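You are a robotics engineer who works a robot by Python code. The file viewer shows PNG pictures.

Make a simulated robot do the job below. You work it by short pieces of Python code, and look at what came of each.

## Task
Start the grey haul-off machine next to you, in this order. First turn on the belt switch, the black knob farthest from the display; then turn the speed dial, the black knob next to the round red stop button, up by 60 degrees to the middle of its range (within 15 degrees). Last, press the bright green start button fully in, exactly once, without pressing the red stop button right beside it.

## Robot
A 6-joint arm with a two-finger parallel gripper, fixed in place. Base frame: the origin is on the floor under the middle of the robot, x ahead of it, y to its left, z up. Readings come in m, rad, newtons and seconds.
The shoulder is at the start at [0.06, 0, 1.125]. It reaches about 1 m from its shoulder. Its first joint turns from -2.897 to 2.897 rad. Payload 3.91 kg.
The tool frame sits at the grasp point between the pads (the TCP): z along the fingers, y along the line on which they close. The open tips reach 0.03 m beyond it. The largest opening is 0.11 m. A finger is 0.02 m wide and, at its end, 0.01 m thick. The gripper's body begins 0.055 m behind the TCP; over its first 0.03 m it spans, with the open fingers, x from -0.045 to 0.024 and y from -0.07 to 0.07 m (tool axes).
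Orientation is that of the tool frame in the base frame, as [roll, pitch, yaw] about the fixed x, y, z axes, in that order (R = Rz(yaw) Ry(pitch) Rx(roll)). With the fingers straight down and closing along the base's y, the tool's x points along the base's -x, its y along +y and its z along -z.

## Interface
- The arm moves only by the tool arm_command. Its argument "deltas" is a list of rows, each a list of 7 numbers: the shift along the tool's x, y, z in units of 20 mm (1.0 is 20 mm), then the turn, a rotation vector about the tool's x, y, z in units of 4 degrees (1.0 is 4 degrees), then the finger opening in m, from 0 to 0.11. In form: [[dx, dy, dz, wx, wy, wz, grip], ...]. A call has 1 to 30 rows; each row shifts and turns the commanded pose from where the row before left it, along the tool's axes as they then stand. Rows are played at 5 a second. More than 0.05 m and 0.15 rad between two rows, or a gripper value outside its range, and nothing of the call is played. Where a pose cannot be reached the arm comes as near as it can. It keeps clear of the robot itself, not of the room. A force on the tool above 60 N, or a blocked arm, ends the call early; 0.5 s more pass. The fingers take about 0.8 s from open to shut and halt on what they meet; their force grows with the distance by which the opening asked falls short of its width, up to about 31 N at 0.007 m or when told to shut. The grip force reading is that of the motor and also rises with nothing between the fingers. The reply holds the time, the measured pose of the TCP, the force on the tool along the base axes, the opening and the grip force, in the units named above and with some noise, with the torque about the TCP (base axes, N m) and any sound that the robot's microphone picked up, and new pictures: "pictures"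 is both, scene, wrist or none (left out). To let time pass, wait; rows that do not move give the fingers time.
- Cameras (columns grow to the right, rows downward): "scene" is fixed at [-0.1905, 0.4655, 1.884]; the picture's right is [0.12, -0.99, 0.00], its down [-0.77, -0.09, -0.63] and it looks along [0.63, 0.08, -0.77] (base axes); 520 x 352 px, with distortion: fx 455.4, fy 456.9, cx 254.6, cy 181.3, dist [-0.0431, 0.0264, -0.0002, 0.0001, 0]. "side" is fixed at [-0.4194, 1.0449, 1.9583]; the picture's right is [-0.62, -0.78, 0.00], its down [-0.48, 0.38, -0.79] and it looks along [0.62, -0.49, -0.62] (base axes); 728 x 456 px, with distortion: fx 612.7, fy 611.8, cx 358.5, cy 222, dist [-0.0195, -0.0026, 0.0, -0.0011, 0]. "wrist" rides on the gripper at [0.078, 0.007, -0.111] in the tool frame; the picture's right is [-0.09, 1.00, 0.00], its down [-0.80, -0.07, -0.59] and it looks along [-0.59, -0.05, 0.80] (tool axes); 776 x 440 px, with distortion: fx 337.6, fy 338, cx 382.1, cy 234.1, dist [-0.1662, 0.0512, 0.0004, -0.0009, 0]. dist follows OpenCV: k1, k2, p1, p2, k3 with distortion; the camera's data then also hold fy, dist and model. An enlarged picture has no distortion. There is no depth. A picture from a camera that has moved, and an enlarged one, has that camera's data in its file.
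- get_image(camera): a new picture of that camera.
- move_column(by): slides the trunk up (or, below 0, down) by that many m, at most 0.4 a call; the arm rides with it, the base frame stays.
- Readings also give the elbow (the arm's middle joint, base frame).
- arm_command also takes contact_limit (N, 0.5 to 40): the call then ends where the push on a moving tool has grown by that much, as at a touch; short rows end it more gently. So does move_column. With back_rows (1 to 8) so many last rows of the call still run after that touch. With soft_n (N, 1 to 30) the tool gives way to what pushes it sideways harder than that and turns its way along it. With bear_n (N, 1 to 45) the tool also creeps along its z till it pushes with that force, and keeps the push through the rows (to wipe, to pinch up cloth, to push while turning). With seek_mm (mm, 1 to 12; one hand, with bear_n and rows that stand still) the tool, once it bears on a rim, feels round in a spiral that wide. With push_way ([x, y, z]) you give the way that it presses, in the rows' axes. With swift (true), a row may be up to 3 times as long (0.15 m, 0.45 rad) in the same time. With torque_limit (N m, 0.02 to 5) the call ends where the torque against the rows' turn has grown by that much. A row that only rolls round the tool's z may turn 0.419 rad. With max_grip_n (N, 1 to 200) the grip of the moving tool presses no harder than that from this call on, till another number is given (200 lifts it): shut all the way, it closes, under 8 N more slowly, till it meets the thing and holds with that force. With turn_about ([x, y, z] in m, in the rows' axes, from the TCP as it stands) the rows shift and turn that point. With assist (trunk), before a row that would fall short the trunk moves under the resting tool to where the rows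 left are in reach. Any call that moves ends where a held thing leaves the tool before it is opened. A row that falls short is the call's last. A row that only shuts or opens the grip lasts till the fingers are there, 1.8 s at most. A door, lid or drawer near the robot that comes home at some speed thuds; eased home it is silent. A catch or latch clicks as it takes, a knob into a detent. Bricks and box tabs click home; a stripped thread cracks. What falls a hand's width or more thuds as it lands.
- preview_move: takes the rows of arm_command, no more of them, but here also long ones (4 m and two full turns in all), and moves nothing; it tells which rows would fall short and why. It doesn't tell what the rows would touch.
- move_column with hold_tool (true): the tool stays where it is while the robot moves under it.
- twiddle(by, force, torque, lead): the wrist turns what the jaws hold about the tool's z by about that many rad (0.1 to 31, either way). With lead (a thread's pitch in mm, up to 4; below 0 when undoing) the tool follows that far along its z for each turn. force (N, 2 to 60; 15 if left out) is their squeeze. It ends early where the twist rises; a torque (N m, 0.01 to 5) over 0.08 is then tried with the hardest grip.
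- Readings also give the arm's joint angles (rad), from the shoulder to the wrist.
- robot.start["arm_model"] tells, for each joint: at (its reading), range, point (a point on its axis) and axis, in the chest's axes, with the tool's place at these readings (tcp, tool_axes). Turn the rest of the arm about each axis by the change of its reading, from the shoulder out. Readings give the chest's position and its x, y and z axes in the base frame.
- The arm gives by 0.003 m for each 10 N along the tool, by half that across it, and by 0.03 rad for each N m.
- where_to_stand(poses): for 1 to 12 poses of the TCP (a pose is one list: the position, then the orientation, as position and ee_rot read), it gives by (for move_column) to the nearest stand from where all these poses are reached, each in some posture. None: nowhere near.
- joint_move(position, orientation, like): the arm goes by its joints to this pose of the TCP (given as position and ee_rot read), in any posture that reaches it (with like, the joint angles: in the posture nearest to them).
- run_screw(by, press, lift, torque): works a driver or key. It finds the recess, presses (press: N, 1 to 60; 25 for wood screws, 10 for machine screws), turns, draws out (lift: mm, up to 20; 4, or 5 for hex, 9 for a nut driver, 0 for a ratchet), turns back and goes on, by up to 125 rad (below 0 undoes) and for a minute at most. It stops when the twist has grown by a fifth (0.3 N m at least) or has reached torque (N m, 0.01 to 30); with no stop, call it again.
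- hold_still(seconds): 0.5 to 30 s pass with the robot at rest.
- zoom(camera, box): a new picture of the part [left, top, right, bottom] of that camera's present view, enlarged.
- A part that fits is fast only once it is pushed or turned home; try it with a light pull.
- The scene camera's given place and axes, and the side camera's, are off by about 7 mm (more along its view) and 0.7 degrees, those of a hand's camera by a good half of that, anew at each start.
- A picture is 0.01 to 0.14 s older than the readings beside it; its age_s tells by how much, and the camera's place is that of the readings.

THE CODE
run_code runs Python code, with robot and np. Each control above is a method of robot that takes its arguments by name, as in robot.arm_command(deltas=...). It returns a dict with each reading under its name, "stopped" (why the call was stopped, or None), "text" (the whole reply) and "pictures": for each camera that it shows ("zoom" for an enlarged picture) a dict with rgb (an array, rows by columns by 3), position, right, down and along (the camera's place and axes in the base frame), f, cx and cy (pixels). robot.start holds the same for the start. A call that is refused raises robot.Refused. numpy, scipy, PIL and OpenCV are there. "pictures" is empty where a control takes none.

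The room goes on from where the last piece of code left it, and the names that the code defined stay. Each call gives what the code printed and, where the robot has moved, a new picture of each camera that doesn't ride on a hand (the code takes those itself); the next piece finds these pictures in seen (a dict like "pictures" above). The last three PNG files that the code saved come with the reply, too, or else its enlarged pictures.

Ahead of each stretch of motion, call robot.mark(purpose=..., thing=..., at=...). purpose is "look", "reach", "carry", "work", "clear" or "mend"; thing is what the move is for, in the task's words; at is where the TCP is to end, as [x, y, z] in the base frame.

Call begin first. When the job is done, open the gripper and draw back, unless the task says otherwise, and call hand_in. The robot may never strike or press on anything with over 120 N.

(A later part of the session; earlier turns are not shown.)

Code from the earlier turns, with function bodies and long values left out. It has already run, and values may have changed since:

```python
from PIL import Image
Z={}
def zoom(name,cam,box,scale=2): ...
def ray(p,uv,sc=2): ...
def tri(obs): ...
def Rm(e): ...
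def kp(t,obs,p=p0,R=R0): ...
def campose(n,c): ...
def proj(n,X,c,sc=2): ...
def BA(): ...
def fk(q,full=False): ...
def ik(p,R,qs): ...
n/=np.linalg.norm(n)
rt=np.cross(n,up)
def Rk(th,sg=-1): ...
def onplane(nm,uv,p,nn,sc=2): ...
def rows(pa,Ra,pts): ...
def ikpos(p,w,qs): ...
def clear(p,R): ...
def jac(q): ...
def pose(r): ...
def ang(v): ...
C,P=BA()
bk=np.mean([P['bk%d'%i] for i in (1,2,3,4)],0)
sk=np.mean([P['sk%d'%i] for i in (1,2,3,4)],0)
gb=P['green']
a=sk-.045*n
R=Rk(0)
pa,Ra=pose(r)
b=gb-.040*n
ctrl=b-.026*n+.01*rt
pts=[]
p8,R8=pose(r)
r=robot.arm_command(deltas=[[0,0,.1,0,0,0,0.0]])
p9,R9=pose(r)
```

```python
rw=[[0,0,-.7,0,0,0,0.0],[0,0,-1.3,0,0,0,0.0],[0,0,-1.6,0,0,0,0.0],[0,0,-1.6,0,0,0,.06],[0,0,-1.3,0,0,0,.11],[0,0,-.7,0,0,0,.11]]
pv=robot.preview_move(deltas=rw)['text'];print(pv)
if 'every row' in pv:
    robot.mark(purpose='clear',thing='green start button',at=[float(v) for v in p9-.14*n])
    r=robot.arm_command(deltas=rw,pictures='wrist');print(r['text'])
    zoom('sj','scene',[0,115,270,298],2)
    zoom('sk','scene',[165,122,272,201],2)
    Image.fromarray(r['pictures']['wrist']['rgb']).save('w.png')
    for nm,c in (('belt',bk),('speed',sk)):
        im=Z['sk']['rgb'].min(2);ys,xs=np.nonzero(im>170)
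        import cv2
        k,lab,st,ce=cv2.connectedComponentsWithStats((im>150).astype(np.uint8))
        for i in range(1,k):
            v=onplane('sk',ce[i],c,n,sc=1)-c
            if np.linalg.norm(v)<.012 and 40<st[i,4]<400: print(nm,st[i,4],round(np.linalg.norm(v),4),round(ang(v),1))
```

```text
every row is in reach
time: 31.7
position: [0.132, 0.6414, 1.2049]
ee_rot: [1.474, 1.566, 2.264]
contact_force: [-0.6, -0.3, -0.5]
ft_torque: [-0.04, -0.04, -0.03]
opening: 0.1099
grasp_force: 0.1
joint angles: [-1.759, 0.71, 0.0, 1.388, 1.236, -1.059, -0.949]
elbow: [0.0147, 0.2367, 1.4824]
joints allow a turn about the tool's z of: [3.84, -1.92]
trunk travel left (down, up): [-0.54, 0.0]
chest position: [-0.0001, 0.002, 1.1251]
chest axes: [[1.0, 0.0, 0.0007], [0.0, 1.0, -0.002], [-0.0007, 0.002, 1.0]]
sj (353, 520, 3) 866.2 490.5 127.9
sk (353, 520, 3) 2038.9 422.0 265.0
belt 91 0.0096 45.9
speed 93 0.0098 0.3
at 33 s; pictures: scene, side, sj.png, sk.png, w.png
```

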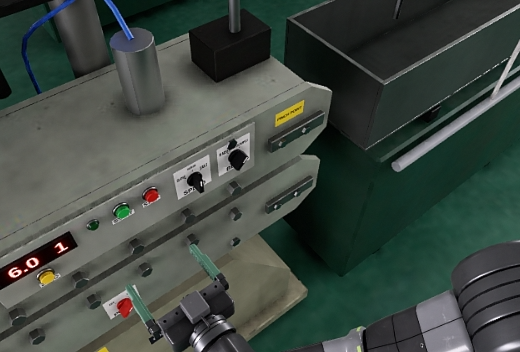

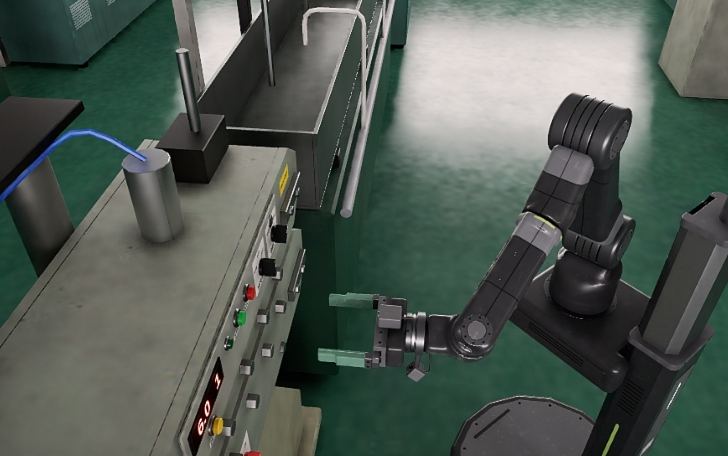

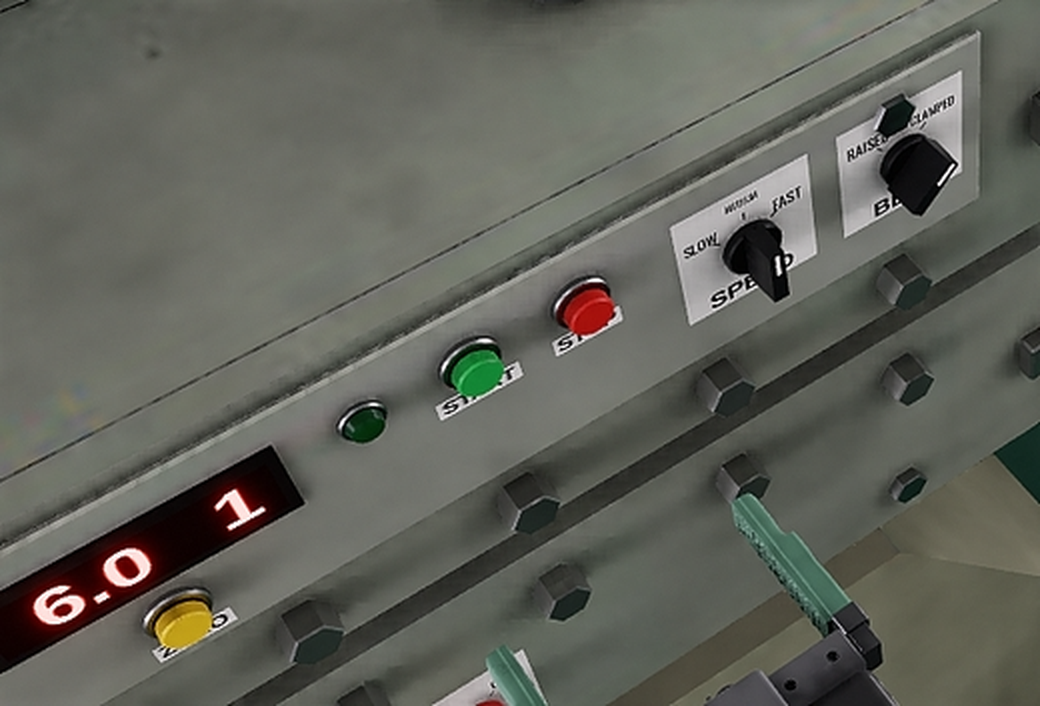

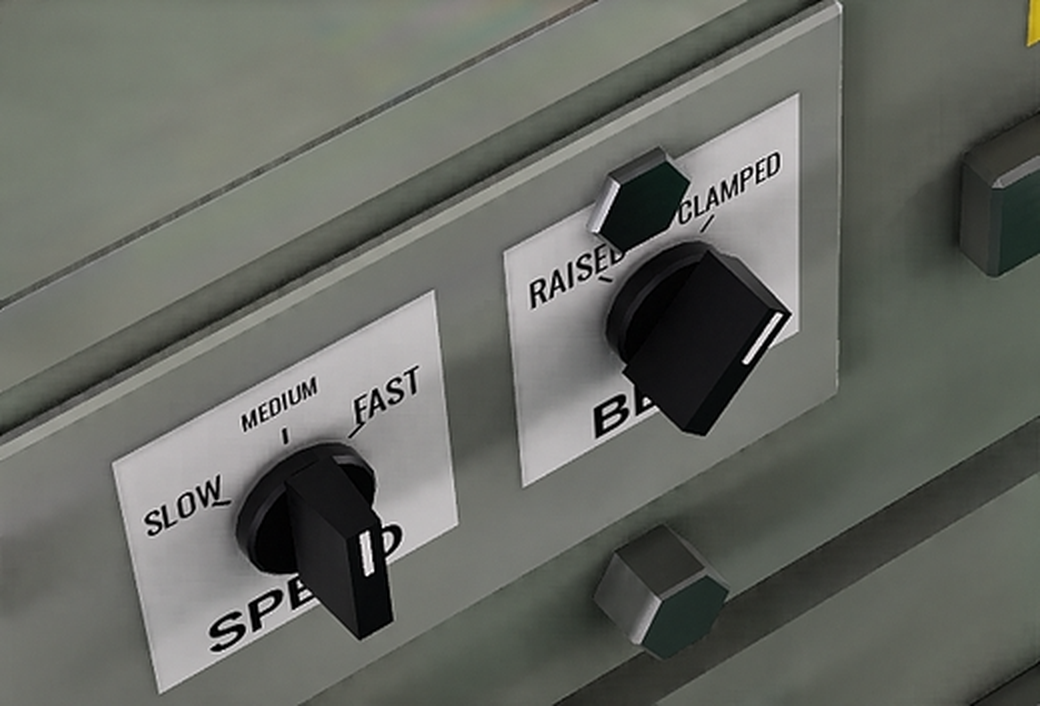

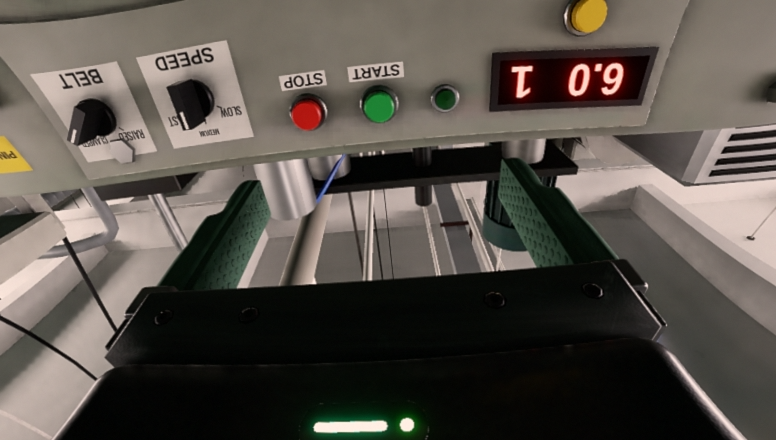

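Request:
hand_in()

```text
Handed in.
```

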